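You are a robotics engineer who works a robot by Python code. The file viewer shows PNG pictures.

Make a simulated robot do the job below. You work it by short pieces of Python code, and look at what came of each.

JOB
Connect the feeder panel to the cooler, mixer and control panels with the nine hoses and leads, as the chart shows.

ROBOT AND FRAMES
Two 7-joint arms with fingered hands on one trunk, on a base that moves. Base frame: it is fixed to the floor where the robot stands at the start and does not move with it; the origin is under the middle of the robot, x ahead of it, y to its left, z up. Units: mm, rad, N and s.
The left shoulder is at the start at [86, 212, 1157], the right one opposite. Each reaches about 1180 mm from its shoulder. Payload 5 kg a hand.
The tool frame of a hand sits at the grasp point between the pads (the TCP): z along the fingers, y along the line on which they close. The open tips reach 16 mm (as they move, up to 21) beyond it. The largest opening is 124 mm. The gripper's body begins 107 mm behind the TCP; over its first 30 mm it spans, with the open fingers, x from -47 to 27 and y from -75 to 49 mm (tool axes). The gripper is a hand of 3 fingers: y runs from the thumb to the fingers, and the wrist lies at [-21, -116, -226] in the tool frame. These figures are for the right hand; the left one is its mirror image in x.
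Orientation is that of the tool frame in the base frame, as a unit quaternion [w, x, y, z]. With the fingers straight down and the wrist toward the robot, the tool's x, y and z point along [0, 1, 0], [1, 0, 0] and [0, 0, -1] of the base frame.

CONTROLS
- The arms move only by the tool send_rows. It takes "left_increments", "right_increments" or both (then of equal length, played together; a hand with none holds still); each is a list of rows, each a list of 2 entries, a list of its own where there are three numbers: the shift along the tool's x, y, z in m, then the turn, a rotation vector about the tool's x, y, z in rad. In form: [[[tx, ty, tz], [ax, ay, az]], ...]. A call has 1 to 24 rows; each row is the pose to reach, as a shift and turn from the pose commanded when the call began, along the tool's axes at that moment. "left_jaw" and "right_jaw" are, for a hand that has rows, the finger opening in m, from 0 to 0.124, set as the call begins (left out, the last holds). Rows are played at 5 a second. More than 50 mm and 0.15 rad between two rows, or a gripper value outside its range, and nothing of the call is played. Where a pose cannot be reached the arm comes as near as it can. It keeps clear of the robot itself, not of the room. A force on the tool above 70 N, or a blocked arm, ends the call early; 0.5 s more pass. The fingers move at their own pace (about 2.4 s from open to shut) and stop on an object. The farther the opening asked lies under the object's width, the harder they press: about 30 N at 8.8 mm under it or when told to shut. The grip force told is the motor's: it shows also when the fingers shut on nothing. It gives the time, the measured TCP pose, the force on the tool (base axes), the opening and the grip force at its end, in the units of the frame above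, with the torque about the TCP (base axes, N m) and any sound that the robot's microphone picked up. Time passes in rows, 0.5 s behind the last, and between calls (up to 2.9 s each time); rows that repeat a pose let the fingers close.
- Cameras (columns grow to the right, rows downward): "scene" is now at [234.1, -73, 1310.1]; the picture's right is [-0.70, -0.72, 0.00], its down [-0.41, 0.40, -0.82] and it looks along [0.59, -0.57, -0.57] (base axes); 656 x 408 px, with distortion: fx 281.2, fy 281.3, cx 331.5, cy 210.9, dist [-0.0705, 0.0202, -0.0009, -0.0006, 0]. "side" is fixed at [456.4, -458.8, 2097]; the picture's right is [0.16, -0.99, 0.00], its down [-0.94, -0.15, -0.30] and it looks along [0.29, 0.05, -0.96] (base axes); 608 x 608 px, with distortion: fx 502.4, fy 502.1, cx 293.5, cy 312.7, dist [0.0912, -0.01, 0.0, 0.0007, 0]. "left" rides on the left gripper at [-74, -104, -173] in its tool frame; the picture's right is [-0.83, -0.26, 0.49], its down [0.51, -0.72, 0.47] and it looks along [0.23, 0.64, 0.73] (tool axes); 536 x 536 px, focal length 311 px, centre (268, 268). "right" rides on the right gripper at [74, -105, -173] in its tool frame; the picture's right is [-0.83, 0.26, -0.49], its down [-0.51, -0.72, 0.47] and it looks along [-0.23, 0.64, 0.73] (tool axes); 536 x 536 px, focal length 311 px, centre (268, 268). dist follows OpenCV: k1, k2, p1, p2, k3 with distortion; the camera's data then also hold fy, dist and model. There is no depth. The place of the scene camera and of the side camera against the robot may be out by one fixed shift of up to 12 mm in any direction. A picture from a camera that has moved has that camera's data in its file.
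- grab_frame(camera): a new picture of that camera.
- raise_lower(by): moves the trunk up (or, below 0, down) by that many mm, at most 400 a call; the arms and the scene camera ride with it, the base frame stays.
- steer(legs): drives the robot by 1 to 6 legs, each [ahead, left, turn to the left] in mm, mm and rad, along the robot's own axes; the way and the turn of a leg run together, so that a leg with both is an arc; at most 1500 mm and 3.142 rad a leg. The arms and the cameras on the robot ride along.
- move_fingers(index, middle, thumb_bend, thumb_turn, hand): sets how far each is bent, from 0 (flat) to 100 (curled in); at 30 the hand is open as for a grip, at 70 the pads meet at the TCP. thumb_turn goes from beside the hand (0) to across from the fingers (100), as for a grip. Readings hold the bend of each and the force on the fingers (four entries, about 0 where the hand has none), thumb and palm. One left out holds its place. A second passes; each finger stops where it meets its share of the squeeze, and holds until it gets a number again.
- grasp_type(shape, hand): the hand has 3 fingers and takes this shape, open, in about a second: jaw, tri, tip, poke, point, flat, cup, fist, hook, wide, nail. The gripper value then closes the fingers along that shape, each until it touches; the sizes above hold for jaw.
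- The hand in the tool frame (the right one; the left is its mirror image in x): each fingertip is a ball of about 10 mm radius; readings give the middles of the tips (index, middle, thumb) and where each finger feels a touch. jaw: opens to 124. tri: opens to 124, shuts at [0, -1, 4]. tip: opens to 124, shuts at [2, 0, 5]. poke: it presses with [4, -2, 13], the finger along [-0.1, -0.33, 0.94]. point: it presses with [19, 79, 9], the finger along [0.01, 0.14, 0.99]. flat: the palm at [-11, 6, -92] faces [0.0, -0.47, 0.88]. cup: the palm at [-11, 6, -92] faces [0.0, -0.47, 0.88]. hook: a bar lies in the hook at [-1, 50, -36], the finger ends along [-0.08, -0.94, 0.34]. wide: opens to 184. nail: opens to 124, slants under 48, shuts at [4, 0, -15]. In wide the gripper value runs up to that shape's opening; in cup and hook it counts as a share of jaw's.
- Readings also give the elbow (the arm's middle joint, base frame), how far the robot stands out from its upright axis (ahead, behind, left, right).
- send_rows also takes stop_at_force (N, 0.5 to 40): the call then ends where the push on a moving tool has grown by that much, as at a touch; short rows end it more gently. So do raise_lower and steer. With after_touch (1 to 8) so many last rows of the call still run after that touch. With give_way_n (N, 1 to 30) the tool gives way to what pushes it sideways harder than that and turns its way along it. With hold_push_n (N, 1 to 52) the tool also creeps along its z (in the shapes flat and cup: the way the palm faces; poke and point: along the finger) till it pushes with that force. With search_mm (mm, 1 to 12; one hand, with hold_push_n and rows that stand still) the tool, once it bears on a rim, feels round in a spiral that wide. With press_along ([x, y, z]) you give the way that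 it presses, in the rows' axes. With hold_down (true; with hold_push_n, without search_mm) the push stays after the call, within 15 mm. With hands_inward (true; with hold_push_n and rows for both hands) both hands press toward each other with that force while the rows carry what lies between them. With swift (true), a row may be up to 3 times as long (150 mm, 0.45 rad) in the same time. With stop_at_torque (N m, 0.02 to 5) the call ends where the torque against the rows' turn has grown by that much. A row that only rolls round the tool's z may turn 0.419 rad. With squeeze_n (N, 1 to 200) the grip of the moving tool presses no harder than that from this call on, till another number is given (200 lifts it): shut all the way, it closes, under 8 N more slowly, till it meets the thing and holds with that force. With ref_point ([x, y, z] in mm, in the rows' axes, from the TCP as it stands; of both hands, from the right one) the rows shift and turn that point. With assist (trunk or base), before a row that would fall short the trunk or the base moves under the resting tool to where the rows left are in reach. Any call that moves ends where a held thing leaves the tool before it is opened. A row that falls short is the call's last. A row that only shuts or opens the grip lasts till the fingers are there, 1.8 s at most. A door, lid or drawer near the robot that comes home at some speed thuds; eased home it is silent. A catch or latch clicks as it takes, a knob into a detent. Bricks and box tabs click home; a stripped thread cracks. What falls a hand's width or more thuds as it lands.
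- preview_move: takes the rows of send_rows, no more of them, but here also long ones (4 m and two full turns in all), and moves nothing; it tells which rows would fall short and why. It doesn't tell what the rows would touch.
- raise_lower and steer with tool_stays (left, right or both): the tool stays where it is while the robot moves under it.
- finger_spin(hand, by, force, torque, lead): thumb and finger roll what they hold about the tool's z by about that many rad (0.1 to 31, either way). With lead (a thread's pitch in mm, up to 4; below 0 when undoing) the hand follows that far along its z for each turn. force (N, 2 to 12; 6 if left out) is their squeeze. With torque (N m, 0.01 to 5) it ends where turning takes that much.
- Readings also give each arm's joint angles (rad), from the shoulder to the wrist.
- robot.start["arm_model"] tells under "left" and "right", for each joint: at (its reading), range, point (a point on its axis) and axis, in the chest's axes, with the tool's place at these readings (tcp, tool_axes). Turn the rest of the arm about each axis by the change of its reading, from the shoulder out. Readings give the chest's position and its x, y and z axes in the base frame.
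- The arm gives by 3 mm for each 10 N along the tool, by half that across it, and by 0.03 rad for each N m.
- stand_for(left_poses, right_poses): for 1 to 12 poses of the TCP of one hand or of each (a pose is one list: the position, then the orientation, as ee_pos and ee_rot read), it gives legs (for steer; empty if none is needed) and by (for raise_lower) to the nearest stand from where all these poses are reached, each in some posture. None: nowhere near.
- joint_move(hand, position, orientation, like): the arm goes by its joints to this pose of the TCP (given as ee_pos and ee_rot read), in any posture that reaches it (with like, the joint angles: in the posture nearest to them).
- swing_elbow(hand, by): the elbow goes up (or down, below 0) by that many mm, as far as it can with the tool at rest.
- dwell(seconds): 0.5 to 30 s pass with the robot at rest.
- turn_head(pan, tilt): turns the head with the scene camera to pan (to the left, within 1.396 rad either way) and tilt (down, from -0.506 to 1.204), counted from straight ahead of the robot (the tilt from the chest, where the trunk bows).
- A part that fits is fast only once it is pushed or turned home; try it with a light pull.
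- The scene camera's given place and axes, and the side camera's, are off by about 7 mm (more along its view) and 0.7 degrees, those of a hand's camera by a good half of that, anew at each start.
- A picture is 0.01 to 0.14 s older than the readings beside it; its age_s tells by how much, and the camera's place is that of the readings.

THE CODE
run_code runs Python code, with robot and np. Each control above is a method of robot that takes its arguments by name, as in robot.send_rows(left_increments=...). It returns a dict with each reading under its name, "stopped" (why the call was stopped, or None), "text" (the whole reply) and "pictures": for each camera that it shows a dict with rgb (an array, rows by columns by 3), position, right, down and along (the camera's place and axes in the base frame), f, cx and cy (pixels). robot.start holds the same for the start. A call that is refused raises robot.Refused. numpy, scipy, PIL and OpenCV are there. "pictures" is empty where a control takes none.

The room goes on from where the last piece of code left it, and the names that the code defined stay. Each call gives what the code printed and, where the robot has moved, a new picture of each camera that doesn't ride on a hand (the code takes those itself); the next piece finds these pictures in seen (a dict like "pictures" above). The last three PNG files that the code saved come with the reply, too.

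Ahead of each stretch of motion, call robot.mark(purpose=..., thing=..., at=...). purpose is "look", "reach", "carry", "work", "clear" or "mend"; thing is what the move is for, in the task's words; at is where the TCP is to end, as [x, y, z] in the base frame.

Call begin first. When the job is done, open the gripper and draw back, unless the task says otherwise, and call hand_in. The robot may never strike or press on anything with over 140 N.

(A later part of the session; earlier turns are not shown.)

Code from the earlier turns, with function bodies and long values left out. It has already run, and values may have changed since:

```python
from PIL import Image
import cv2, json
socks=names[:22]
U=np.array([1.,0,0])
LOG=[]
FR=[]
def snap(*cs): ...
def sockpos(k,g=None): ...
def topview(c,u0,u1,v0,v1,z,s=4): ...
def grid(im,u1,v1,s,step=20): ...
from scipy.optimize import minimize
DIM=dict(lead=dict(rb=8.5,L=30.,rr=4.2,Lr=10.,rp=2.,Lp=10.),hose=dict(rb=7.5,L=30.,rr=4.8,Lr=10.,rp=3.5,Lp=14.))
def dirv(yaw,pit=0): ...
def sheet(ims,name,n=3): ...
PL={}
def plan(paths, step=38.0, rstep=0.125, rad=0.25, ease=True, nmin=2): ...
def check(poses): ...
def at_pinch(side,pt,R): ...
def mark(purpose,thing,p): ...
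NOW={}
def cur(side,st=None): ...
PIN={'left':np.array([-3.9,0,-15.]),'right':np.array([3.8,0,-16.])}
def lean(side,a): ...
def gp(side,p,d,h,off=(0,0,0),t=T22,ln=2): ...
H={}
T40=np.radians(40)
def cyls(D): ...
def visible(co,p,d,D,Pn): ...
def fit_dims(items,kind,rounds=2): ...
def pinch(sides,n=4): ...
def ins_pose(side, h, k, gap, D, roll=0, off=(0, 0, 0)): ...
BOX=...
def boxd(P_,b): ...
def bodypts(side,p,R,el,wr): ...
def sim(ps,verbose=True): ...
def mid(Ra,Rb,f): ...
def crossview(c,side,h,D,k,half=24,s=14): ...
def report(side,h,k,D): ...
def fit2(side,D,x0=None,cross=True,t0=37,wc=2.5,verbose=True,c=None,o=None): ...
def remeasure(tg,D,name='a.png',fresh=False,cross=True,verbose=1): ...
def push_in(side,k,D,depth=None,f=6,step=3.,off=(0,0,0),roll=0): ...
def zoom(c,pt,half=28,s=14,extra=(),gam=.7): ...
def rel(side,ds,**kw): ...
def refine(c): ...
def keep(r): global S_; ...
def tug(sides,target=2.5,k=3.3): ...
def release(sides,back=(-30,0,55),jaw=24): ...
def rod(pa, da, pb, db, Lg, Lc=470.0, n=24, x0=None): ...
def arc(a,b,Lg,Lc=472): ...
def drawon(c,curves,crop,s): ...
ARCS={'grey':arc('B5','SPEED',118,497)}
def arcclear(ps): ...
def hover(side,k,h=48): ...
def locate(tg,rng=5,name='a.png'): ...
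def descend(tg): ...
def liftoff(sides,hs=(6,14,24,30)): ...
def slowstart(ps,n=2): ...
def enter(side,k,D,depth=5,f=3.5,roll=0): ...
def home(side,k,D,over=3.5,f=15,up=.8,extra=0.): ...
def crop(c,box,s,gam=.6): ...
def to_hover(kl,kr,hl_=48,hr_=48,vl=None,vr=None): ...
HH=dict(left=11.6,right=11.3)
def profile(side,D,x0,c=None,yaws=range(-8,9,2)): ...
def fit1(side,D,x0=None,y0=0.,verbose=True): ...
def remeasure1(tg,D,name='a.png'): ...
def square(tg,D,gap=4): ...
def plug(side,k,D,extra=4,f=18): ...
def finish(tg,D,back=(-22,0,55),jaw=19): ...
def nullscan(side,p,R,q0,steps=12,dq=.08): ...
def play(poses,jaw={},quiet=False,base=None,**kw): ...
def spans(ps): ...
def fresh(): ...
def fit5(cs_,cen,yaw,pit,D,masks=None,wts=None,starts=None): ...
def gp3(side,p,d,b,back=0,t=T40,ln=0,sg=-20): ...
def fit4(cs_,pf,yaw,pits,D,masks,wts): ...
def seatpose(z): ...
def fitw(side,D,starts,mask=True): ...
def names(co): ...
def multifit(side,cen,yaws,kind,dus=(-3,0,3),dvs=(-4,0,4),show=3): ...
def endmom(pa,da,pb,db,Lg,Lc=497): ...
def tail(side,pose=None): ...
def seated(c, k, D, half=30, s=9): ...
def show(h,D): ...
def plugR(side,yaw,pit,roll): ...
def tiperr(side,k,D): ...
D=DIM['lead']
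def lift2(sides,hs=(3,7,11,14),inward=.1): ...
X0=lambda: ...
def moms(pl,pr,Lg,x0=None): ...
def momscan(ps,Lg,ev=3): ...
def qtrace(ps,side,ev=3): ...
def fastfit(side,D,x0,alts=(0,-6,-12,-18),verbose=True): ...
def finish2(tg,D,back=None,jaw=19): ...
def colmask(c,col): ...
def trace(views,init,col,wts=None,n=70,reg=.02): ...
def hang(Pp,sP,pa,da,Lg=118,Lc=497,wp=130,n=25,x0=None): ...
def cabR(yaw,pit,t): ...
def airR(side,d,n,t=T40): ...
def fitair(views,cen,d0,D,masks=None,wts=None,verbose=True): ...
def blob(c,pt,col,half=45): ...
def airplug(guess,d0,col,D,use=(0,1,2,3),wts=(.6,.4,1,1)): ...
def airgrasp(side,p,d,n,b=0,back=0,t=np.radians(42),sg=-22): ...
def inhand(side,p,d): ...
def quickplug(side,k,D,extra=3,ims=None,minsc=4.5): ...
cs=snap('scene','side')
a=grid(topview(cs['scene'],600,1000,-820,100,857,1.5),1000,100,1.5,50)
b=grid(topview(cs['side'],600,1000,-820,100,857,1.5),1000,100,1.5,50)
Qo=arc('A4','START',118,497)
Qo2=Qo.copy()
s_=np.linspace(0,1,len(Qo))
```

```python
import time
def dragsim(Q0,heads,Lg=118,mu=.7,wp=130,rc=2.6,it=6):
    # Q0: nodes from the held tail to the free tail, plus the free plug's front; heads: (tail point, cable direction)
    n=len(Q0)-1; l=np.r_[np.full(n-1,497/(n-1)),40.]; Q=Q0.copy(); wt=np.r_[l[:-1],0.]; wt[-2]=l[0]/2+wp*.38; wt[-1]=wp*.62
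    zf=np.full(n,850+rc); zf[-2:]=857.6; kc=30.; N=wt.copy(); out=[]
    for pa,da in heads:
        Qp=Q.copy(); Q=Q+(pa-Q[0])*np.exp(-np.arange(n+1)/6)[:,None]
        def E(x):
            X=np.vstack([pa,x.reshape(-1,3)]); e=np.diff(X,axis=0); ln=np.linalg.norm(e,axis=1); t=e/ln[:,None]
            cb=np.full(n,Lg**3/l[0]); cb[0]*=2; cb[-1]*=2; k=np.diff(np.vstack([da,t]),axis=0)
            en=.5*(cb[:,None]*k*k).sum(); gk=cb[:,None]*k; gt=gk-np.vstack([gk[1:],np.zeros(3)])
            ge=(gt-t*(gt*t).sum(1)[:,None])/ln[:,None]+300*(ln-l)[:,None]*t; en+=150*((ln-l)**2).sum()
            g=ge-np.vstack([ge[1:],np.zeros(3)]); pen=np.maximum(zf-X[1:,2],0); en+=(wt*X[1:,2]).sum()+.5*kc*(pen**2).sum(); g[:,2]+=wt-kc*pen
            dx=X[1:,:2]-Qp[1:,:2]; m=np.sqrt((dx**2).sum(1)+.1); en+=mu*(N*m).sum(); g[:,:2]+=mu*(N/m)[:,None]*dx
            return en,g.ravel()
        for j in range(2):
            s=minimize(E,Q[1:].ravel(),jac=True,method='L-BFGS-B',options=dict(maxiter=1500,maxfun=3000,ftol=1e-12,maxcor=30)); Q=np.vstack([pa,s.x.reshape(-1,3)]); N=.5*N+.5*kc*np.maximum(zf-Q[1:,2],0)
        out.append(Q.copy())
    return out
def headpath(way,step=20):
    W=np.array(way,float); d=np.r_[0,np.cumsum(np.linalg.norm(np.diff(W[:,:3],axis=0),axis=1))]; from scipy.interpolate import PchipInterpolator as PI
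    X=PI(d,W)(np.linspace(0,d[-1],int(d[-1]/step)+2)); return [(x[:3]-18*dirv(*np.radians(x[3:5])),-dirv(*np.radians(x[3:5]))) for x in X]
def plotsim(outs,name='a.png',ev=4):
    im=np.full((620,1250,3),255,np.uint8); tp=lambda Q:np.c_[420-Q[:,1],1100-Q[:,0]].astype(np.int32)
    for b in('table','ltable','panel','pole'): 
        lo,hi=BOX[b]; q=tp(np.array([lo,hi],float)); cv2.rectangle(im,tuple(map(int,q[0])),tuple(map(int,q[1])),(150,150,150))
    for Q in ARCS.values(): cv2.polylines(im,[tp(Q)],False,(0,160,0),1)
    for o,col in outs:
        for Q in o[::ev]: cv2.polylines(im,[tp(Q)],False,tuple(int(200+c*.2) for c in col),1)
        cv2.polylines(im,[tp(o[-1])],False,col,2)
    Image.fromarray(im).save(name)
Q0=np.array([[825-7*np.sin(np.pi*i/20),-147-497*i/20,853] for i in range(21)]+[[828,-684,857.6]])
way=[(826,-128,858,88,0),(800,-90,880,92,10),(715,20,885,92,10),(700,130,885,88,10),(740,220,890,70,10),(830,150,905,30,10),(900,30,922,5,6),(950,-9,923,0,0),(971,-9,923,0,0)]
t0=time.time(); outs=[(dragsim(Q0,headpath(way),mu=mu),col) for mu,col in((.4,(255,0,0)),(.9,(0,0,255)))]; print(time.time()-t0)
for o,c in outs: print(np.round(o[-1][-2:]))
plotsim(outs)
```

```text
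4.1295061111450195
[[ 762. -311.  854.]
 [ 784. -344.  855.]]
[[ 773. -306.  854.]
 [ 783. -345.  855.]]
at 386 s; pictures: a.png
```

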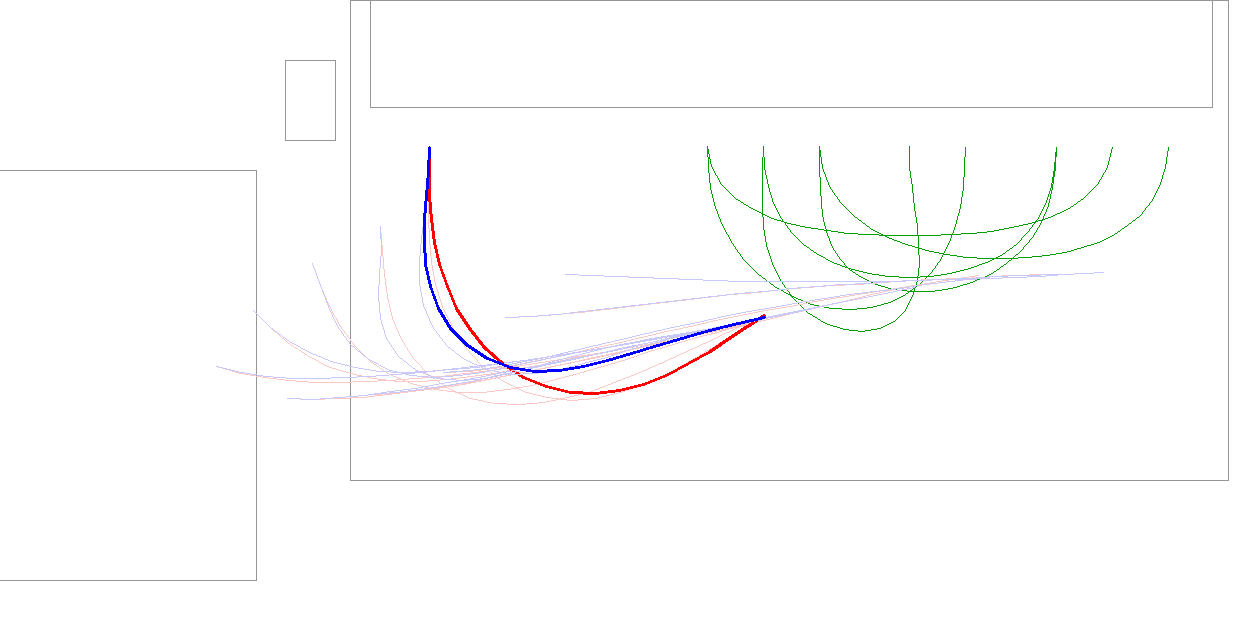

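```python
way=[(826,-128,858,88,0),(800,-90,880,92,10),(725,20,885,90,10),(705,170,885,86,10),(745,280,890,70,10),(830,180,905,32,10),(900,35,922,6,6),(950,-9,923,0,0),(971,-9,923,0,0)]
outs=[(dragsim(Q0,headpath(way),mu=mu),col) for mu,col in((.4,(255,0,0)),(.9,(0,0,255)))]
for o,c in outs: print(np.round(o[-1][-2:]))
plotsim(outs)
for t in(0,15,25,32,40):
  for ln in(4,15):
    ps={'left':[gp('left',*PL['blL'],h,t=np.radians(t),ln=ln) for h in(48,11)]}
    print(t,ln,end=''); arcclear(ps)
    c_,r_=bodypts('left',*ps['left'][-1],np.array([0,0,2000.]),ps['left'][-1][0]+ps['left'][-1][1]@np.array([21,-116,-226])); print('    panel',np.round((boxd(c_,BOX['panel'])-r_)[5:].min()))
ps={'left':[gp('left',*PL['whL'],h,t=T40,ln=4) for h in(48,11)]}; arcclear(ps)
```

```text
[[ 739. -282.  854.]
 [ 760. -316.  855.]]
[[ 765. -254.  854.]
 [ 780. -291.  855.]]
0 4 arcs left {}
    panel 43.0
0 15 arcs left {}
    panel 49.0
15 4 arcs left {'black': (31, 1, 8), 'purple': (24, 0, 7), 'orange': (24, 1, 9)}
    panel 41.0
15 15 arcs left {'black': (30, 1, 7), 'purple': (33, 0, 7), 'orange': (32, 1, 9)}
    panel 46.0
25 4 arcs left {'black': (16, 1, 7), 'yellow': (17, 1, 9), 'purple': (7, 0, 7), 'orange': (0, 1, 9)}
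    panel 40.0
25 15 arcs left {'black': (14, 1, 7), 'yellow': (21, 1, 9), 'purple': (16, 0, 7), 'orange': (14, 1, 9)}
    panel 45.0
32 4 arcs left {'black': (5, 1, 7), 'green': (38, 1, 7), 'yellow': (3, 1, 9), 'purple': (-5, 0, 7), 'orange': (-9, 1, 9)}
    panel 37.0
32 15 arcs left {'black': (3, 1, 7), 'green': (34, 1, 7), 'yellow': (11, 1, 9), 'purple': (4, 0, 7), 'orange': (1, 0, 9)}
    panel 44.0
40 4 arcs left {'grey': (37, 1, 9), 'black': (-7, 1, 7), 'green': (23, 1, 7), 'yellow': (-6, 0, 9), 'purple': (-16, 0, 7), 'orange': (-14, 0, 9)}
    panel 34.0
40 15 arcs left {'grey': (37, 1, 9), 'black': (-9, 1, 7), 'green': (19, 1, 7), 'yellow': (-6, 0, 9), 'purple': (-7, 0, 7), 'orange': (-10, 0, 9)}
    panel 42.0
 arcs left {}
at 386 s; pictures: a.png
```

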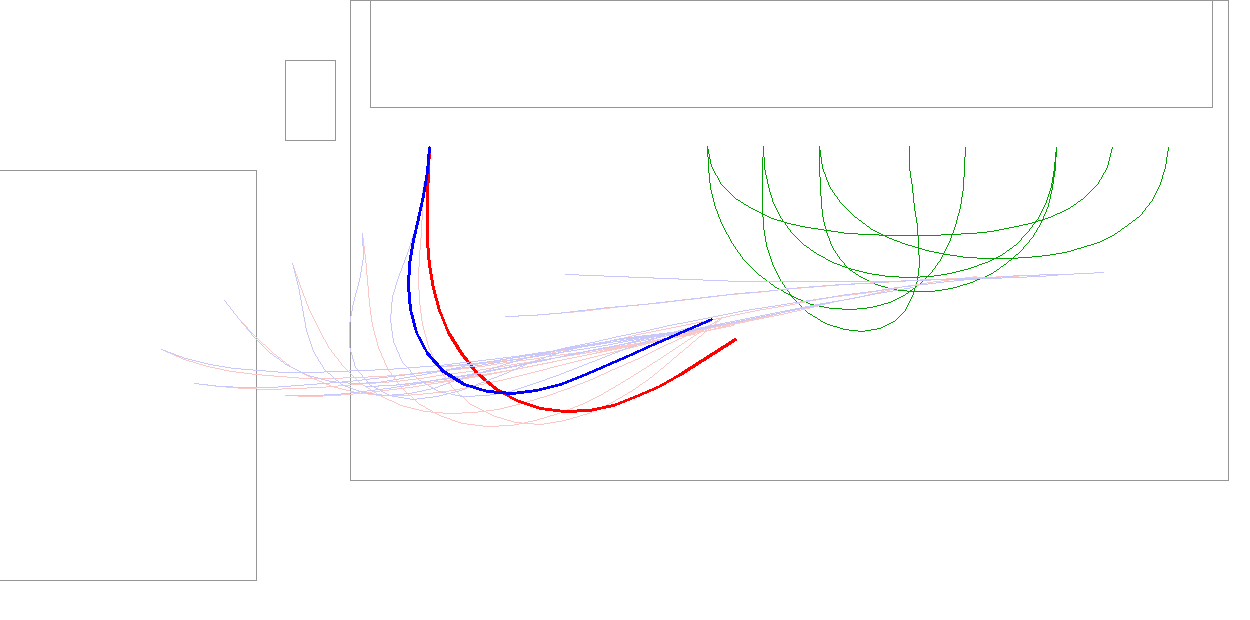

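```python
hl=hover('left','whL',48); p,R=cur('left'); a=p+R@PIN['left']; b=hl[0]+hl[1]@PIN['left']
w=[at_pinch('left',(890,-270,1060),mid(R,hl[1],.3)),at_pinch('left',(832,-135,960),mid(R,hl[1],.9)),hl]
pl=plan({'left':w},step=42,rstep=.13,rad=.4)['left']; n=len(pl)
pr,Rr=cur('right'); tgt=pr-Rr[:,2]*62+np.array([-10,0,0])
k0=7; fr=np.r_[np.zeros(k0),(1-np.cos(np.pi*np.arange(1,n-k0+1)/(n-k0)))/2]
ps={'left':pl,'right':[(pr+(tgt-pr)*f,Rr) for f in fr]}
print(n,check(ps).split('\n')[0]); sim(ps); arcclear({'left':pl}); qtrace(ps,'left',4)
```

```text
14 every row is in reach
 sim left joint margin 0.22 (j6) least clearance (64, 'panel', 11) elbow [ 497.  165. 1061.]
 sim right joint margin 0.24 (j4) least clearance (125, 'vise', 0) elbow [ 382. -923. 1272.]
 arm to arm 104 row 0 (np.int64(8), np.int64(8)) rows 14 pinch span max 393
 arcs left {}
0 [ 1.42  0.5  -1.33  1.72  0.83 -0.91 -0.49] [ 603.  140. 1206.]
4 [ 1.27  0.6  -1.27  1.98  0.38 -1.26  0.08] [ 558.  184. 1161.]
8 [ 1.14  0.6  -1.25  2.02  0.11 -1.59  0.44] [ 528.  183. 1113.]
12 [ 1.01  0.57 -1.24  1.92 -0.05 -1.78  0.72] [ 500.  169. 1067.]
13 [ 0.99  0.56 -1.24  1.89 -0.06 -1.79  0.75] [ 497.  165. 1061.]
at 386 s; pictures: scene, side
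```

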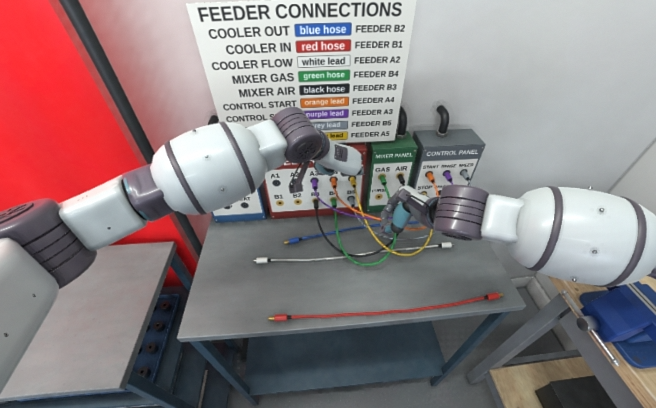

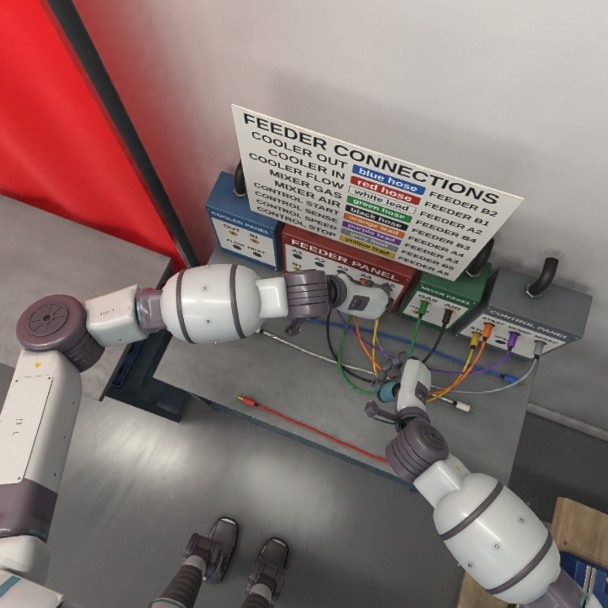

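```python
print([ (round(l['t']),l['left_finger_gap']) for l in LOG if 'left_finger_gap' in l and 20<l['left_finger_gap']<32][-12:])
THING='white lead'; D=DIM['lead']
mark('reach',THING,hl[0])
r=play(ps,jaw=dict(left=25,right=25))
locate(dict(left='whL'))
Image.fromarray(np.hstack([NOW['left']['rgb'],NOW['right']['rgb']])).save('b.png')
```

```text
[(338, 20.8), (340, 20.8), (340, 20.8), (342, 20.8), (343, 20.8), (348, 30.9), (350, 30.9), (351, 30.9), (353, 30.9), (356, 30.9), (364, 30.9), (368, 27.2)]
t 389.7 stopped None {}
  >> left joints allow a turn about the tool's z of: [4.189, -2.094]
  >> right joints allow a turn about the tool's z of: [1.571, -0.698]
  left pinch [ 824.89 -127.7   897.19] F [ 1.3  -0.33  0.7 ] gap 24.5 grip 0.1 ff [0.0, 0.0, 0.1, 0.1, 0.0, 0.0] elb [ 493.  162. 1060.] q [ 0.98  0.55 -1.23  1.89 -0.07 -1.79  0.74]
  right pinch [ 785.49 -482.72 1067.94] F [-0.71 -0.05  0.  ] gap 26.1 grip 0.1 ff [0.1, 0.1, 0.0, 0.0, 0.1, 0.1] elb [ 382. -925. 1274.] q [ 1.31  1.23 -1.33  2.27  0.64 -1.    1.79]
whL [ 826.67 -121.05  857.6 ] yaw 88.4 moved [ 1.22 -1.08] score 5.28
at 390 s; pictures: scene, side, a.png, b.png
```

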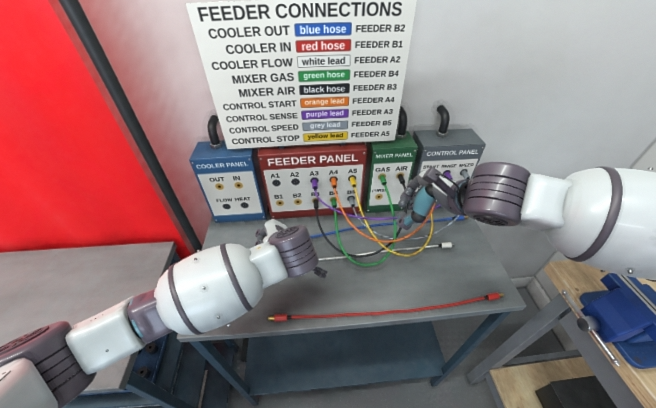

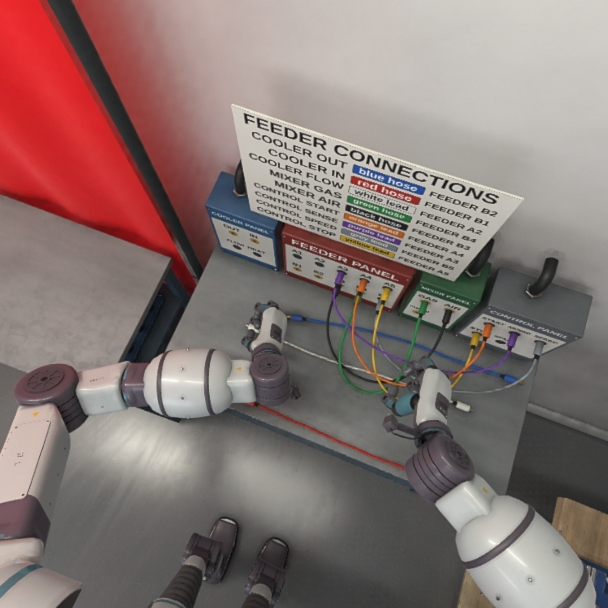

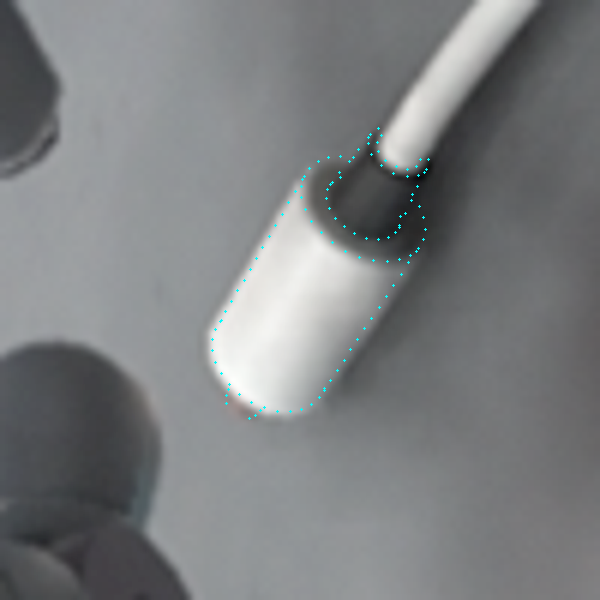

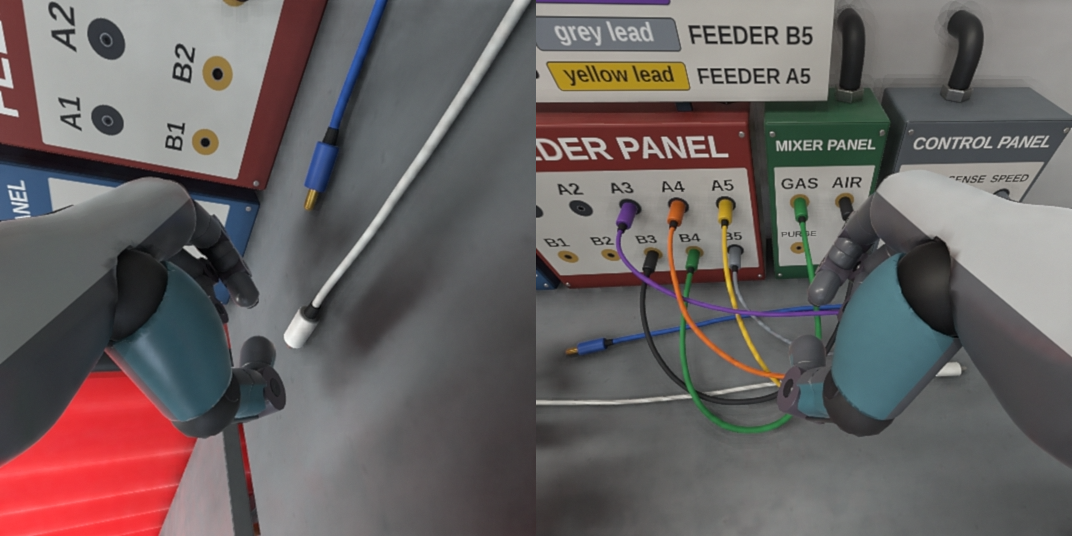

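```python
print([(round(l['t']),l['left_finger_gap'],l['right_finger_gap']) for l in LOG if 'left_finger_gap' in l and 150<l['t']<260][::2])
def dragpath(side,way,sock=None,roll=0,gap=9,step=46):
    w=[at_pinch(side,x[:3],plugR(side,*x[3:])) for x in way]
    if sock: w.append(ins_pose(side,H[side],sock,gap,D,lean(side,roll)))
    return plan({side:w},step=step,rstep=.135,rad=.45)
WAY=[(800,-85,888,86,16,4),(735,30,892,76,16,0),(715,170,892,74,16,0),(750,305,896,62,16,-4),(835,170,912,28,16,-10),(900,25,926,4,8,-12)]
ps=dragpath('left',WAY,'FLOW',-12); print(len(ps['left']),check(ps).split('\n')[0]); sim(ps); qtrace(ps,'left',3)
hs=[tail('left',x) for x in ps['left']]; hh=[]
for a,b in zip([(Q0[0],np.array([0,-1.,0]))]+hs[:-1],hs): hh+=[((a[0]+b[0])/2,(a[1]+b[1])/np.linalg.norm(a[1]+b[1])),b]
hh.append((sockpos('FLOW')-40*U,-U))
outs=[(dragsim(Q0,hh,mu=mu),col) for mu,col in((.4,(255,0,0)),(.9,(0,0,255)))]
for o,c in outs: print(np.round(o[-1][-2:]))
def curv(o,ps):
    out=[]
    for Q,(p,R) in zip(o[1::2],ps):
        e=(Q[1]-Q[0])/np.linalg.norm(Q[1]-Q[0]); da=-R@H['left']['d']; k=(e-da)*2/24.85*1000; y=R[:,1]; nn=np.cross(y,da); nn*=np.sign(nn@R[:,2]); out.append((round(k@nn,1),round(k@y,1)))
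    return out
print([tuple(map(float,x)) for x in curv(outs[1][0],ps['left'])])
plotsim(outs)
```

```text
[(151, 4.3, 6.2), (156, 20.2, 19.8), (160, 23.2, 21.7), (163, 23.7, 21.8), (166, 9.6, 9.4), (172, 7.2, 7.4), (176, 7.3, 6.4), (178, 5.4, 5.5), (182, 19.6, 20.6), (188, 21.2, 20.6), (190, 9.9, 20.6), (195, 7.1, 23.5), (198, 7.1, 24.2), (201, 7.1, 9.4), (208, 0.2, 7.2), (227, 24.8, 7.1), (231, 11.8, 7.1), (240, 7.3, 6.7), (244, 7.3, 8.2), (247, 7.2, 19.1), (249, 7.6, 21.3), (252, 7.6, 8.8), (259, 7.0, 6.9)]
21 every row is in reach
 sim left joint margin 0.14 (j6) least clearance (41, 'pole', 11) elbow [ 520.  287. 1332.]
 arm to arm 167 row 0 (np.int64(5), np.int64(12)) rows 21 pinch span max 774
0 [ 0.99  0.57 -1.27  1.89 -0.12 -1.82  0.71] [ 493.  167. 1060.]
3 [ 0.96  0.81 -1.38  2.07 -0.19 -1.76  0.64] [ 435.  262. 1099.]
6 [ 0.92  1.13 -1.38  2.16 -0.17 -1.49  0.68] [ 345.  356. 1181.]
9 [ 0.93  1.37 -1.38  2.05 -0.14 -1.04  0.66] [ 278.  399. 1263.]
12 [ 1.02  1.37 -1.39  1.96 -0.06 -0.66  0.34] [ 288.  398. 1269.]
15 [ 1.25  1.25 -1.53  1.9   0.34 -0.45 -0.19] [ 348.  380. 1261.]
18 [ 1.68  1.02 -1.95  1.73  1.15 -0.31 -0.88] [ 466.  329. 1312.]
20 [ 1.77  0.88 -2.04  1.57  1.68 -0.35 -1.28] [ 520.  287. 1332.]
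[[ 730. -283.  854.]
 [ 749. -317.  855.]]
[[ 764. -259.  854.]
 [ 781. -295.  855.]]
[(4.2, 1.4), (0.3, 2.5), (-0.7, 4.7), (-0.5, 6.6), (-0.3, 7.8), (-0.3, 7.8), (-0.3, 7.6), (-0.3, 7.3), (-0.3, 7.9), (-0.2, 8.3), (-0.0, 9.1), (1.1, 8.3), (2.9, 3.8), (4.2, -0.6), (5.0, -4.0), (6.1, -7.0), (6.7, -9.0), (7.1, -8.9), (7.9, -7.9), (8.8, -5.8), (9.2, -4.8)]
at 390 s; pictures: scene, side, a.png
```

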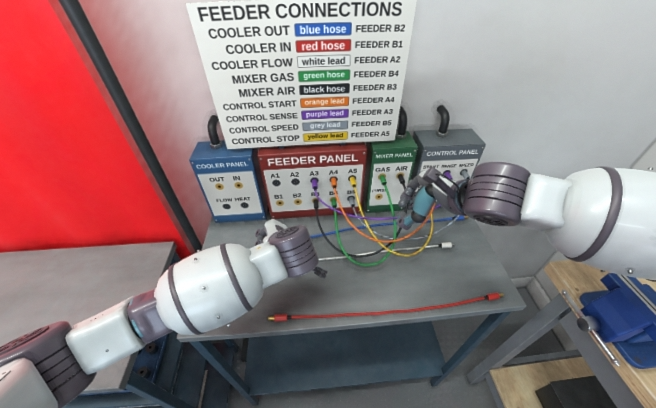

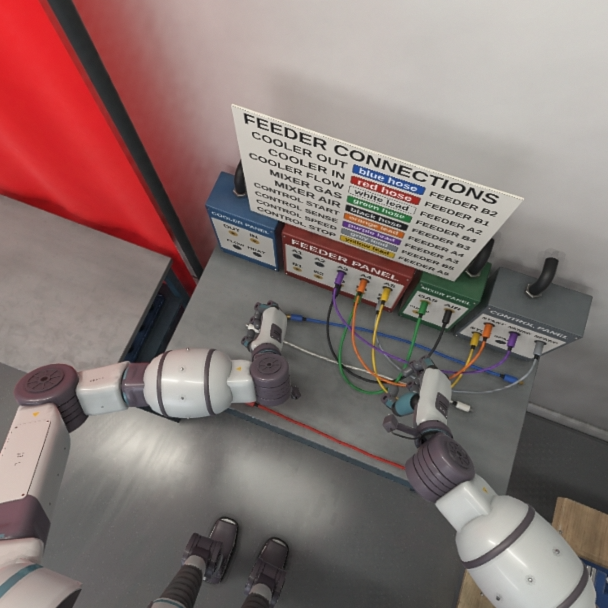

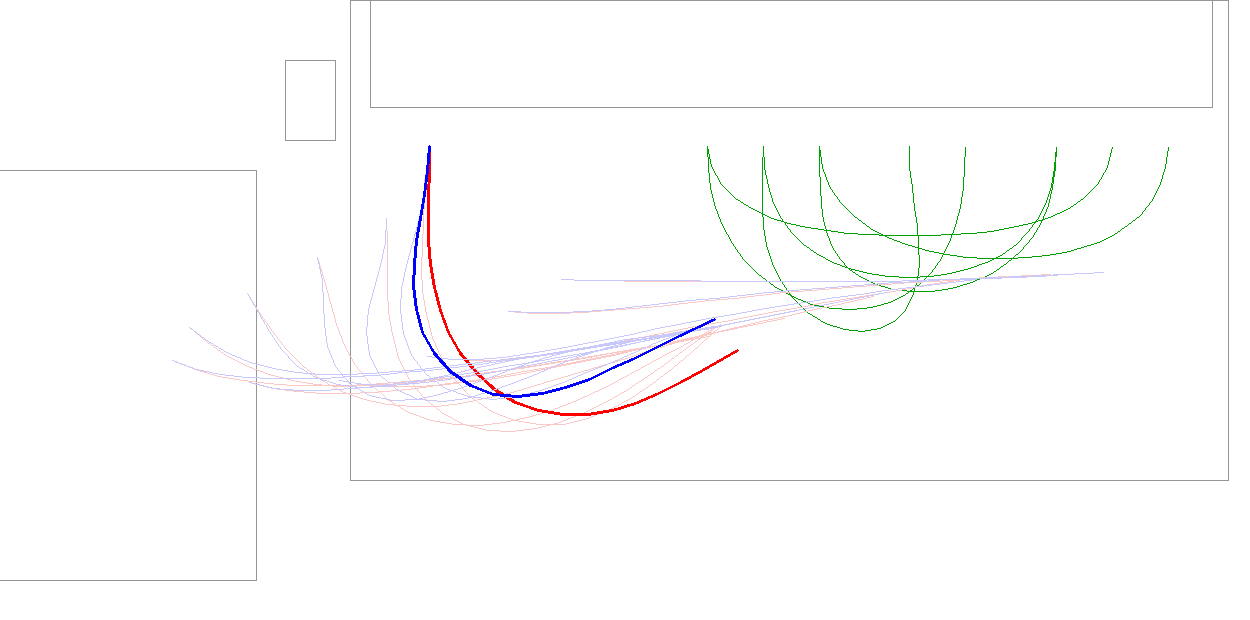

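```python
def trial(WAY,roll):
    ps=dragpath('left',WAY,'FLOW',roll); print(len(ps['left'])); sim(ps)
    hs=[tail('left',x) for x in ps['left']]; hh=[]
    for a,b in zip([(Q0[0],np.array([0,-1.,0]))]+hs[:-1],hs): hh+=[((a[0]+b[0])/2,(a[1]+b[1])/np.linalg.norm(a[1]+b[1])),b]
    hh.append((sockpos('FLOW')-40*U,-U))
    outs=[(dragsim(Q0,hh,mu=mu),col) for mu,col in((.4,(255,0,0)),(.9,(0,0,255)))]
    for o,c in outs: print(np.round(o[-1][-2:]).tolist(),[tuple(map(float,x)) for x in curv(o,ps['left'])])
    return ps,outs
WAY=[(800,-85,886,88,16,4),(740,30,890,84,16,2),(720,170,890,86,16,0),(752,305,894,66,16,2),(825,170,906,18,20,6),(895,25,920,-3,12,10)]
ps,outs=trial(WAY,10); qtrace(ps,'left',3); plotsim(outs)
```

```text
24
 sim left joint margin -0.38 (j7) least clearance (26, 'pole', 11) elbow [ 530.  279. 1361.]
 arm to arm 165 row 0 (np.int64(5), np.int64(12)) rows 24 pinch span max 776
[[743.0, -282.0, 854.0], [765.0, -315.0, 855.0]] [(4.4, 0.8), (0.8, 1.4), (-0.4, 2.5), (-0.2, 3.3), (-0.0, 3.8), (0.0, 3.4), (-0.0, 3.0), (-0.0, 2.5), (0.2, 3.5), (0.5, 4.5), (1.0, 5.5), (1.4, 6.9), (2.1, 6.8), (2.6, 5.1), (2.6, 3.1), (2.5, 2.4), (2.3, 2.1), (2.4, 1.3), (3.1, -0.7), (3.6, -2.2), (4.3, -2.7), (5.7, -3.6), (7.3, -3.6), (8.1, -3.8)]
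[[773.0, -261.0, 854.0], [792.0, -296.0, 855.0]] [(4.2, 1.1), (0.2, 1.9), (-1.1, 3.3), (-0.9, 4.5), (-0.7, 5.1), (-0.7, 4.8), (-0.8, 4.3), (-0.8, 3.6), (-0.6, 4.9), (-0.2, 6.3), (0.4, 7.7), (1.0, 9.3), (1.9, 9.5), (2.8, 7.5), (3.1, 4.3), (3.0, 1.6), (2.6, -0.6), (2.2, -3.1), (2.3, -6.8), (2.3, -9.0), (2.6, -8.9), (4.1, -8.7), (5.9, -7.8), (6.9, -7.5)]
0 [ 0.99  0.56 -1.27  1.89 -0.12 -1.83  0.72] [ 493.  165. 1059.]
3 [ 0.95  0.76 -1.35  2.02 -0.2  -1.84  0.68] [ 444.  245. 1087.]
6 [ 0.91  1.04 -1.33  2.11 -0.13 -1.67  0.72] [ 369.  333. 1151.]
9 [ 0.88  1.32 -1.33  2.05 -0.17 -1.17  0.75] [ 289.  392. 1243.]
12 [ 0.88  1.42 -1.34  1.96 -0.4  -0.67  0.8 ] [ 260.  404. 1277.]
15 [ 0.84  1.39 -1.26  1.87 -0.85 -0.3   1.05] [ 266.  402. 1267.]
18 [ 1.27  1.29 -1.66  1.76 -2.38 -0.18  2.54] [ 332.  388. 1271.]
21 [ 1.77  1.   -2.2   1.57 -2.71 -0.36  3.15] [ 473.  326. 1328.]
23 [ 1.88  0.84 -2.34  1.46 -2.69 -0.39  3.38] [ 530.  279. 1361.]
at 390 s; pictures: a.png
```

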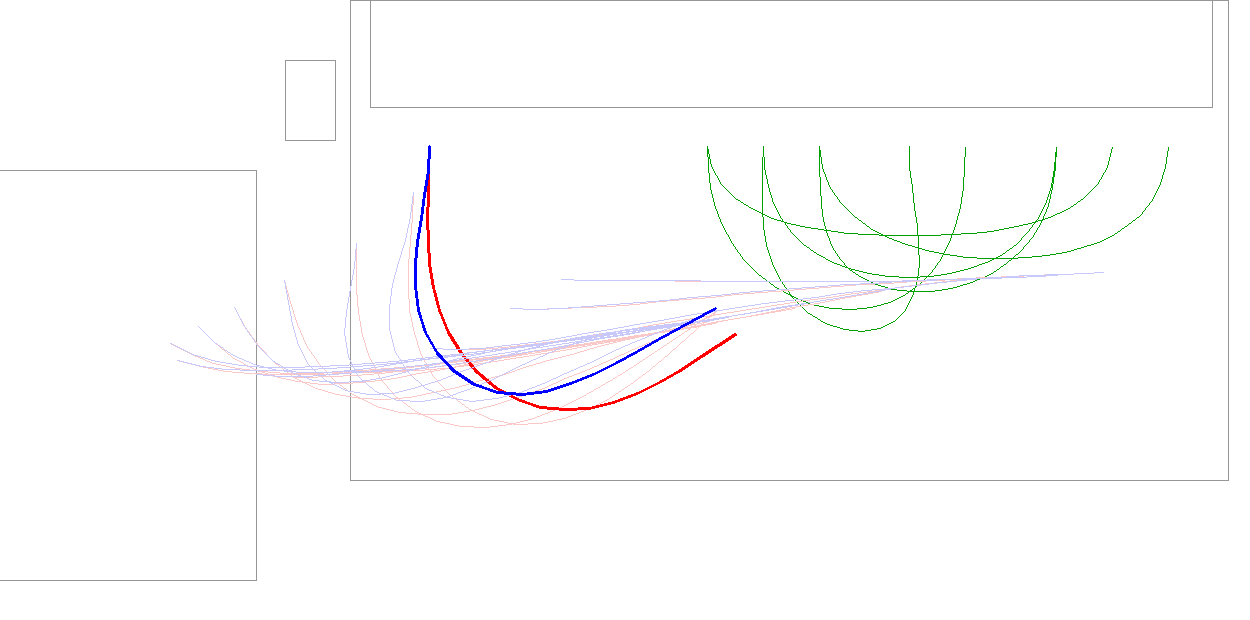

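```python
for WAY,ro in(([(800,-85,886,88,16,4),(740,30,890,84,16,2),(718,170,890,84,16,0),(745,305,894,68,15,-4),(820,165,904,28,16,-10),(895,20,921,3,10,-8)],-5),
              ([(800,-85,886,88,16,4),(740,30,890,84,16,2),(718,170,890,84,16,0),(745,305,894,68,15,-4),(815,160,904,30,16,-12),(895,10,921,3,10,-6)],0)):
    ps,outs=trial(WAY,ro); qtrace(ps,'left',2)
```

```text
22
 sim left joint margin 0.12 (j6) least clearance (35, 'pole', 11) elbow [ 506.  299. 1311.]
 arm to arm 165 row 0 (np.int64(5), np.int64(12)) rows 22 pinch span max 775
[[744.0, -293.0, 854.0], [766.0, -327.0, 855.0]] [(4.4, 0.8), (0.7, 1.4), (-0.4, 2.6), (-0.2, 3.4), (0.0, 3.8), (0.0, 3.6), (-0.0, 3.4), (-0.0, 3.0), (0.2, 3.9), (0.4, 4.7), (0.8, 5.8), (1.3, 5.9), (2.2, 3.5), (2.5, 2.0), (2.7, 1.4), (3.2, 0.7), (4.2, -0.7), (5.0, -1.7), (5.6, -1.8), (6.7, -1.7), (8.1, -0.8), (8.8, -0.6)]
[[773.0, -267.0, 854.0], [793.0, -301.0, 855.0]] [(4.2, 1.2), (0.1, 1.9), (-1.1, 3.4), (-0.8, 4.5), (-0.7, 5.2), (-0.7, 5.0), (-0.8, 4.7), (-0.8, 4.3), (-0.6, 5.5), (-0.3, 6.5), (-0.0, 8.0), (0.6, 8.4), (2.0, 5.6), (3.1, 1.4), (3.8, -2.0), (4.4, -4.5), (5.2, -7.3), (5.7, -9.0), (6.0, -8.5), (6.8, -7.3), (8.0, -5.3), (8.6, -4.4)]
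0 [ 0.99  0.56 -1.27  1.89 -0.12 -1.83  0.72] [ 493.  165. 1059.]
2 [ 0.97  0.67 -1.35  1.95 -0.21 -1.88  0.67] [ 469.  208. 1072.]
4 [ 0.93  0.88 -1.35  2.08 -0.18 -1.78  0.69] [ 414.  284. 1109.]
6 [ 0.9   1.06 -1.33  2.12 -0.14 -1.64  0.72] [ 363.  339. 1157.]
8 [ 0.9   1.25 -1.33  2.09 -0.1  -1.37  0.71] [ 312.  379. 1217.]
10 [ 0.93  1.37 -1.33  2.   -0.07 -0.98  0.59] [ 280.  398. 1262.]
12 [ 0.96  1.37 -1.35  1.98 -0.08 -0.76  0.43] [ 282.  399. 1266.]
14 [ 1.03  1.33 -1.38  1.96  0.01 -0.58  0.18] [ 301.  393. 1259.]
16 [ 1.19  1.25 -1.49  1.91  0.3  -0.42 -0.17] [ 342.  381. 1255.]
18 [ 1.53  1.13 -1.83  1.81  0.82 -0.24 -0.63] [ 415.  356. 1287.]
20 [ 1.74  0.94 -2.03  1.61  1.88 -0.24 -1.48] [ 496.  307. 1324.]
21 [ 1.69  0.91 -1.94  1.54  1.98 -0.33 -1.57] [ 506.  299. 1311.]
22
 sim left joint margin -0.54 (j3) least clearance (31, 'pole', 11) elbow [ 625.   99. 1492.]
 arm to arm 165 row 0 (np.int64(5), np.int64(12)) rows 22 pinch span max 774
[[743.0, -300.0, 854.0], [764.0, -334.0, 855.0]] [(4.4, 0.8), (0.7, 1.4), (-0.4, 2.6), (-0.2, 3.4), (0.0, 3.8), (0.0, 3.6), (-0.0, 3.3), (-0.0, 3.0), (0.2, 4.0), (0.4, 4.7), (0.7, 5.9), (1.4, 5.6), (2.3, 2.8), (2.5, 1.7), (2.8, 1.0), (3.6, 0.0), (4.5, -1.2), (5.3, -2.1), (5.6, -1.9), (6.7, -1.8), (8.1, -0.9), (8.7, -0.8)]
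[[774.0, -271.0, 854.0], [795.0, -304.0, 855.0]] [(4.2, 1.2), (0.0, 1.9), (-1.1, 3.4), (-0.8, 4.5), (-0.7, 5.2), (-0.7, 5.0), (-0.8, 4.7), (-0.8, 4.3), (-0.6, 5.5), (-0.3, 6.6), (-0.1, 8.1), (0.7, 8.0), (2.3, 4.4), (3.4, -0.1), (4.2, -3.4), (5.0, -6.0), (5.6, -8.4), (5.7, -9.4), (5.8, -8.3), (6.6, -7.2), (7.7, -5.1), (8.3, -4.3)]
0 [ 0.99  0.56 -1.27  1.89 -0.12 -1.83  0.72] [ 493.  165. 1059.]
2 [ 0.97  0.67 -1.35  1.95 -0.21 -1.88  0.67] [ 469.  208. 1072.]
4 [ 0.93  0.88 -1.35  2.08 -0.18 -1.78  0.69] [ 413.  284. 1110.]
6 [ 0.9   1.06 -1.33  2.12 -0.14 -1.64  0.72] [ 363.  339. 1157.]
8 [ 0.9   1.25 -1.33  2.09 -0.1  -1.37  0.71] [ 312.  380. 1217.]
10 [ 0.93  1.37 -1.33  2.   -0.07 -0.99  0.59] [ 280.  398. 1262.]
12 [ 0.97  1.36 -1.35  1.99 -0.06 -0.79  0.39] [ 286.  397. 1262.]
14 [ 1.04  1.31 -1.39  1.98  0.06 -0.64  0.12] [ 309.  390. 1253.]
16 [ 1.19  1.23 -1.48  1.92  0.33 -0.45 -0.2 ] [ 350.  377. 1250.]
18 [ 1.52  1.12 -1.82  1.8   0.86 -0.22 -0.66] [ 418.  354. 1285.]
20 [ 2.19  0.37 -3.09  1.58  1.6   0.64 -0.52] [ 619.  111. 1497.]
21 [ 2.17  0.34 -3.11  1.52  1.51  0.67 -0.37] [ 625.   99. 1492.]
at 390 s; pictures: none, as the robot has not moved
```

```python
WAY=[(800,-85,886,88,16,4),(735,30,890,83,16,2),(712,175,890,84,16,0),(742,318,894,68,14,-5),(815,165,902,30,14,-13),(895,15,920,3,8,-15)]
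ps,outs=trial(WAY,-14); qtrace(ps,'left',2); print(check(ps))
for k in('OUT','IN'):
  for ro in(-10,-25):
    p2={'left':ps['left']+[ (lambda a,b,f:(a[0]+(b[0]-a[0])*f,mid(a[1],b[1],f)))(ps['left'][-1],ins_pose('left',H['left'],k,9,D,lean('left',ro)),f) for f in(.25,.5,.75,1)]}; print(k,ro,end=' '); qtrace(p2,'left',100)
```

```text
22
 sim left joint margin 0.11 (j6) least clearance (42, 'pole', 11) elbow [ 506.  295. 1292.]
 arm to arm 165 row 0 (np.int64(5), np.int64(12)) rows 22 pinch span max 786
[[734.0, -293.0, 854.0], [754.0, -327.0, 855.0]] [(4.4, 0.8), (0.7, 1.5), (-0.4, 2.7), (-0.1, 3.7), (0.0, 4.2), (0.0, 3.8), (-0.0, 3.5), (-0.0, 3.1), (0.2, 3.8), (0.5, 4.5), (1.1, 5.5), (1.5, 5.7), (2.5, 3.0), (2.8, 1.7), (3.1, 1.0), (3.7, 0.2), (4.7, -0.8), (5.6, -1.6), (6.2, -1.3), (7.1, -0.8), (8.2, 0.4), (8.8, 0.8)]
[[769.0, -260.0, 854.0], [791.0, -293.0, 855.0]] [(4.2, 1.2), (-0.0, 1.9), (-1.1, 3.6), (-0.8, 4.9), (-0.6, 5.7), (-0.7, 5.4), (-0.8, 5.0), (-0.8, 4.4), (-0.6, 5.4), (-0.2, 6.3), (0.3, 7.6), (0.8, 8.1), (2.3, 5.0), (3.6, 0.0), (4.5, -3.4), (5.3, -5.7), (6.3, -7.9), (6.9, -8.7), (7.3, -7.5), (8.0, -6.0), (8.8, -3.7), (9.2, -2.6)]
0 [ 0.99  0.56 -1.27  1.89 -0.12 -1.83  0.72] [ 493.  165. 1059.]
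2 [ 0.97  0.67 -1.36  1.96 -0.21 -1.88  0.67] [ 468.  210. 1073.]
4 [ 0.93  0.89 -1.36  2.1  -0.19 -1.77  0.69] [ 410.  288. 1112.]
6 [ 0.9   1.07 -1.34  2.13 -0.14 -1.64  0.73] [ 359.  341. 1159.]
8 [ 0.9   1.25 -1.33  2.1  -0.09 -1.38  0.72] [ 310.  380. 1219.]
10 [ 0.93  1.38 -1.33  1.99 -0.03 -0.99  0.58] [ 277.  400. 1267.]
12 [ 0.97  1.37 -1.35  1.98 -0.   -0.79  0.38] [ 281.  399. 1268.]
14 [ 1.05  1.32 -1.38  1.97  0.12 -0.65  0.09] [ 306.  392. 1257.]
16 [ 1.19  1.23 -1.47  1.93  0.4  -0.54 -0.27] [ 351.  377. 1250.]
18 [ 1.42  1.11 -1.65  1.83  0.83 -0.45 -0.72] [ 416.  351. 1264.]
20 [ 1.6   0.94 -1.8   1.64  1.36 -0.46 -1.11] [ 492.  307. 1290.]
21 [ 1.61  0.91 -1.8   1.58  1.49 -0.49 -1.21] [ 506.  295. 1292.]
every row is in reach
left fingertips at the last pose, as now bent (base frame): [[925.0, -236.0, 919.0], [916.0, -218.0, 969.0], [935.0, -193.0, 933.0]]
OUT -10 0 [ 0.99  0.56 -1.27  1.89 -0.12 -1.83  0.72] [ 493.  165. 1059.]
25 [ 1.68  0.96 -1.74  1.64  1.63 -0.56 -1.27] [ 489.  312. 1318.]
OUT -25 0 [ 0.99  0.56 -1.27  1.89 -0.12 -1.83  0.72] [ 493.  165. 1059.]
25 [ 1.77  0.89 -1.84  1.68  1.31 -0.72 -1.03] [ 517.  291. 1341.]
IN -10 0 [ 0.99  0.56 -1.27  1.89 -0.12 -1.83  0.72] [ 493.  165. 1059.]
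25 [ 1.7   0.89 -1.76  1.67  1.49 -0.55 -1.09] [ 516.  291. 1319.]
IN -25 0 [ 0.99  0.56 -1.27  1.89 -0.12 -1.83  0.72] [ 493.  165. 1059.]
25 [ 1.77  0.81 -1.84  1.69  1.23 -0.74 -0.9 ] [ 544.  264. 1340.]
at 390 s; pictures: scene, side
```

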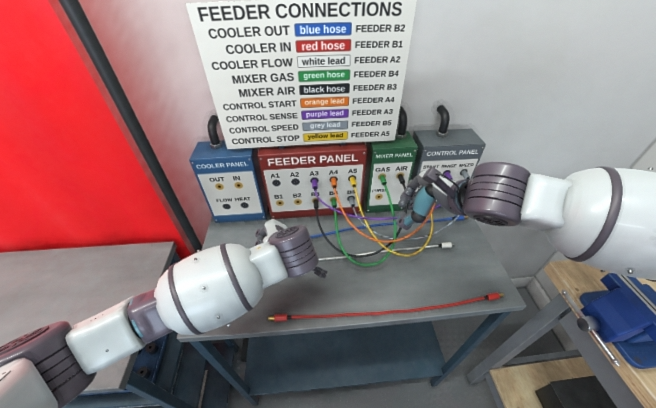

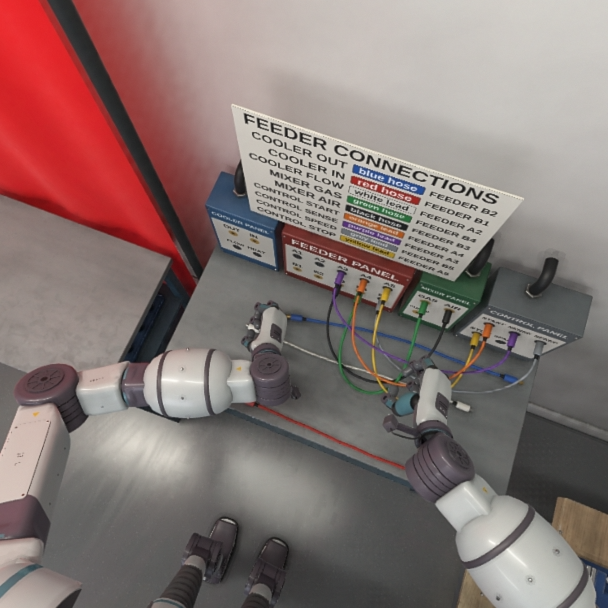

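```python
cs=snap('scene','side')
ims=[zoom(NOW['left'],sockpos(k),25,7,[sockpos(k)]) for k in('A2','B1','B2')]+[zoom(cs['scene'],sockpos(k),10,17,[sockpos(k)]) for k in('OUT','IN','FLOW')]+[zoom(cs['scene'],sockpos(k),10,17,[sockpos(k)]) for k in('A2','B1','B2')]
sheet(ims,'a.png')
print(len(FR),[ (c['name']) for c in FR][-30:])
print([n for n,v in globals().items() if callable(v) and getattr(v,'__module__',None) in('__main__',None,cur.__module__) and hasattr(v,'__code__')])
```

```text
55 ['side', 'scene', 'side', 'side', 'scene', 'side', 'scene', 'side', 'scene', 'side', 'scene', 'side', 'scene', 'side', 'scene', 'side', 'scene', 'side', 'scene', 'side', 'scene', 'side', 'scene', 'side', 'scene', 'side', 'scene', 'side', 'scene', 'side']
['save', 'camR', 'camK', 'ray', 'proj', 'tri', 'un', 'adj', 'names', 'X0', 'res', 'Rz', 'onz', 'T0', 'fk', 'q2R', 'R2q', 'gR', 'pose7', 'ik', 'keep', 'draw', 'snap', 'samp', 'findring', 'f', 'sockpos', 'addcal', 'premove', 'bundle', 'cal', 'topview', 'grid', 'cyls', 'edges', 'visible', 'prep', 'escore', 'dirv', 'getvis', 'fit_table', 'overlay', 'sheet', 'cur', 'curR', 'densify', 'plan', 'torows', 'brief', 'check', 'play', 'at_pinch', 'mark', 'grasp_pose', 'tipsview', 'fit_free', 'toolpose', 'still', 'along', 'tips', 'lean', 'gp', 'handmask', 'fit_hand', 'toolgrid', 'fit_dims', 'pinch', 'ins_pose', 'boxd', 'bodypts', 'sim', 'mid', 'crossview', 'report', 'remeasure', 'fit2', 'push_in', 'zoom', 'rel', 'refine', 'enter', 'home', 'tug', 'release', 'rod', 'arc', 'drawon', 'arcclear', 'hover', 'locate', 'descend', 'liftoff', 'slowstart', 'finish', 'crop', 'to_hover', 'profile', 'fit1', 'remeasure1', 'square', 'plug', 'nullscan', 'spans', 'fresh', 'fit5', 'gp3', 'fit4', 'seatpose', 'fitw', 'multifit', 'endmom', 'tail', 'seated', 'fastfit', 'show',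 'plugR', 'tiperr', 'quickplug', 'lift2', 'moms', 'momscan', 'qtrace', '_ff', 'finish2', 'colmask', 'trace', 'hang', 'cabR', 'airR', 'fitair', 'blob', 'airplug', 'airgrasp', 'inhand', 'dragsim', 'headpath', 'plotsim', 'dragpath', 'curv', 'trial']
at 390 s; pictures: a.png
```

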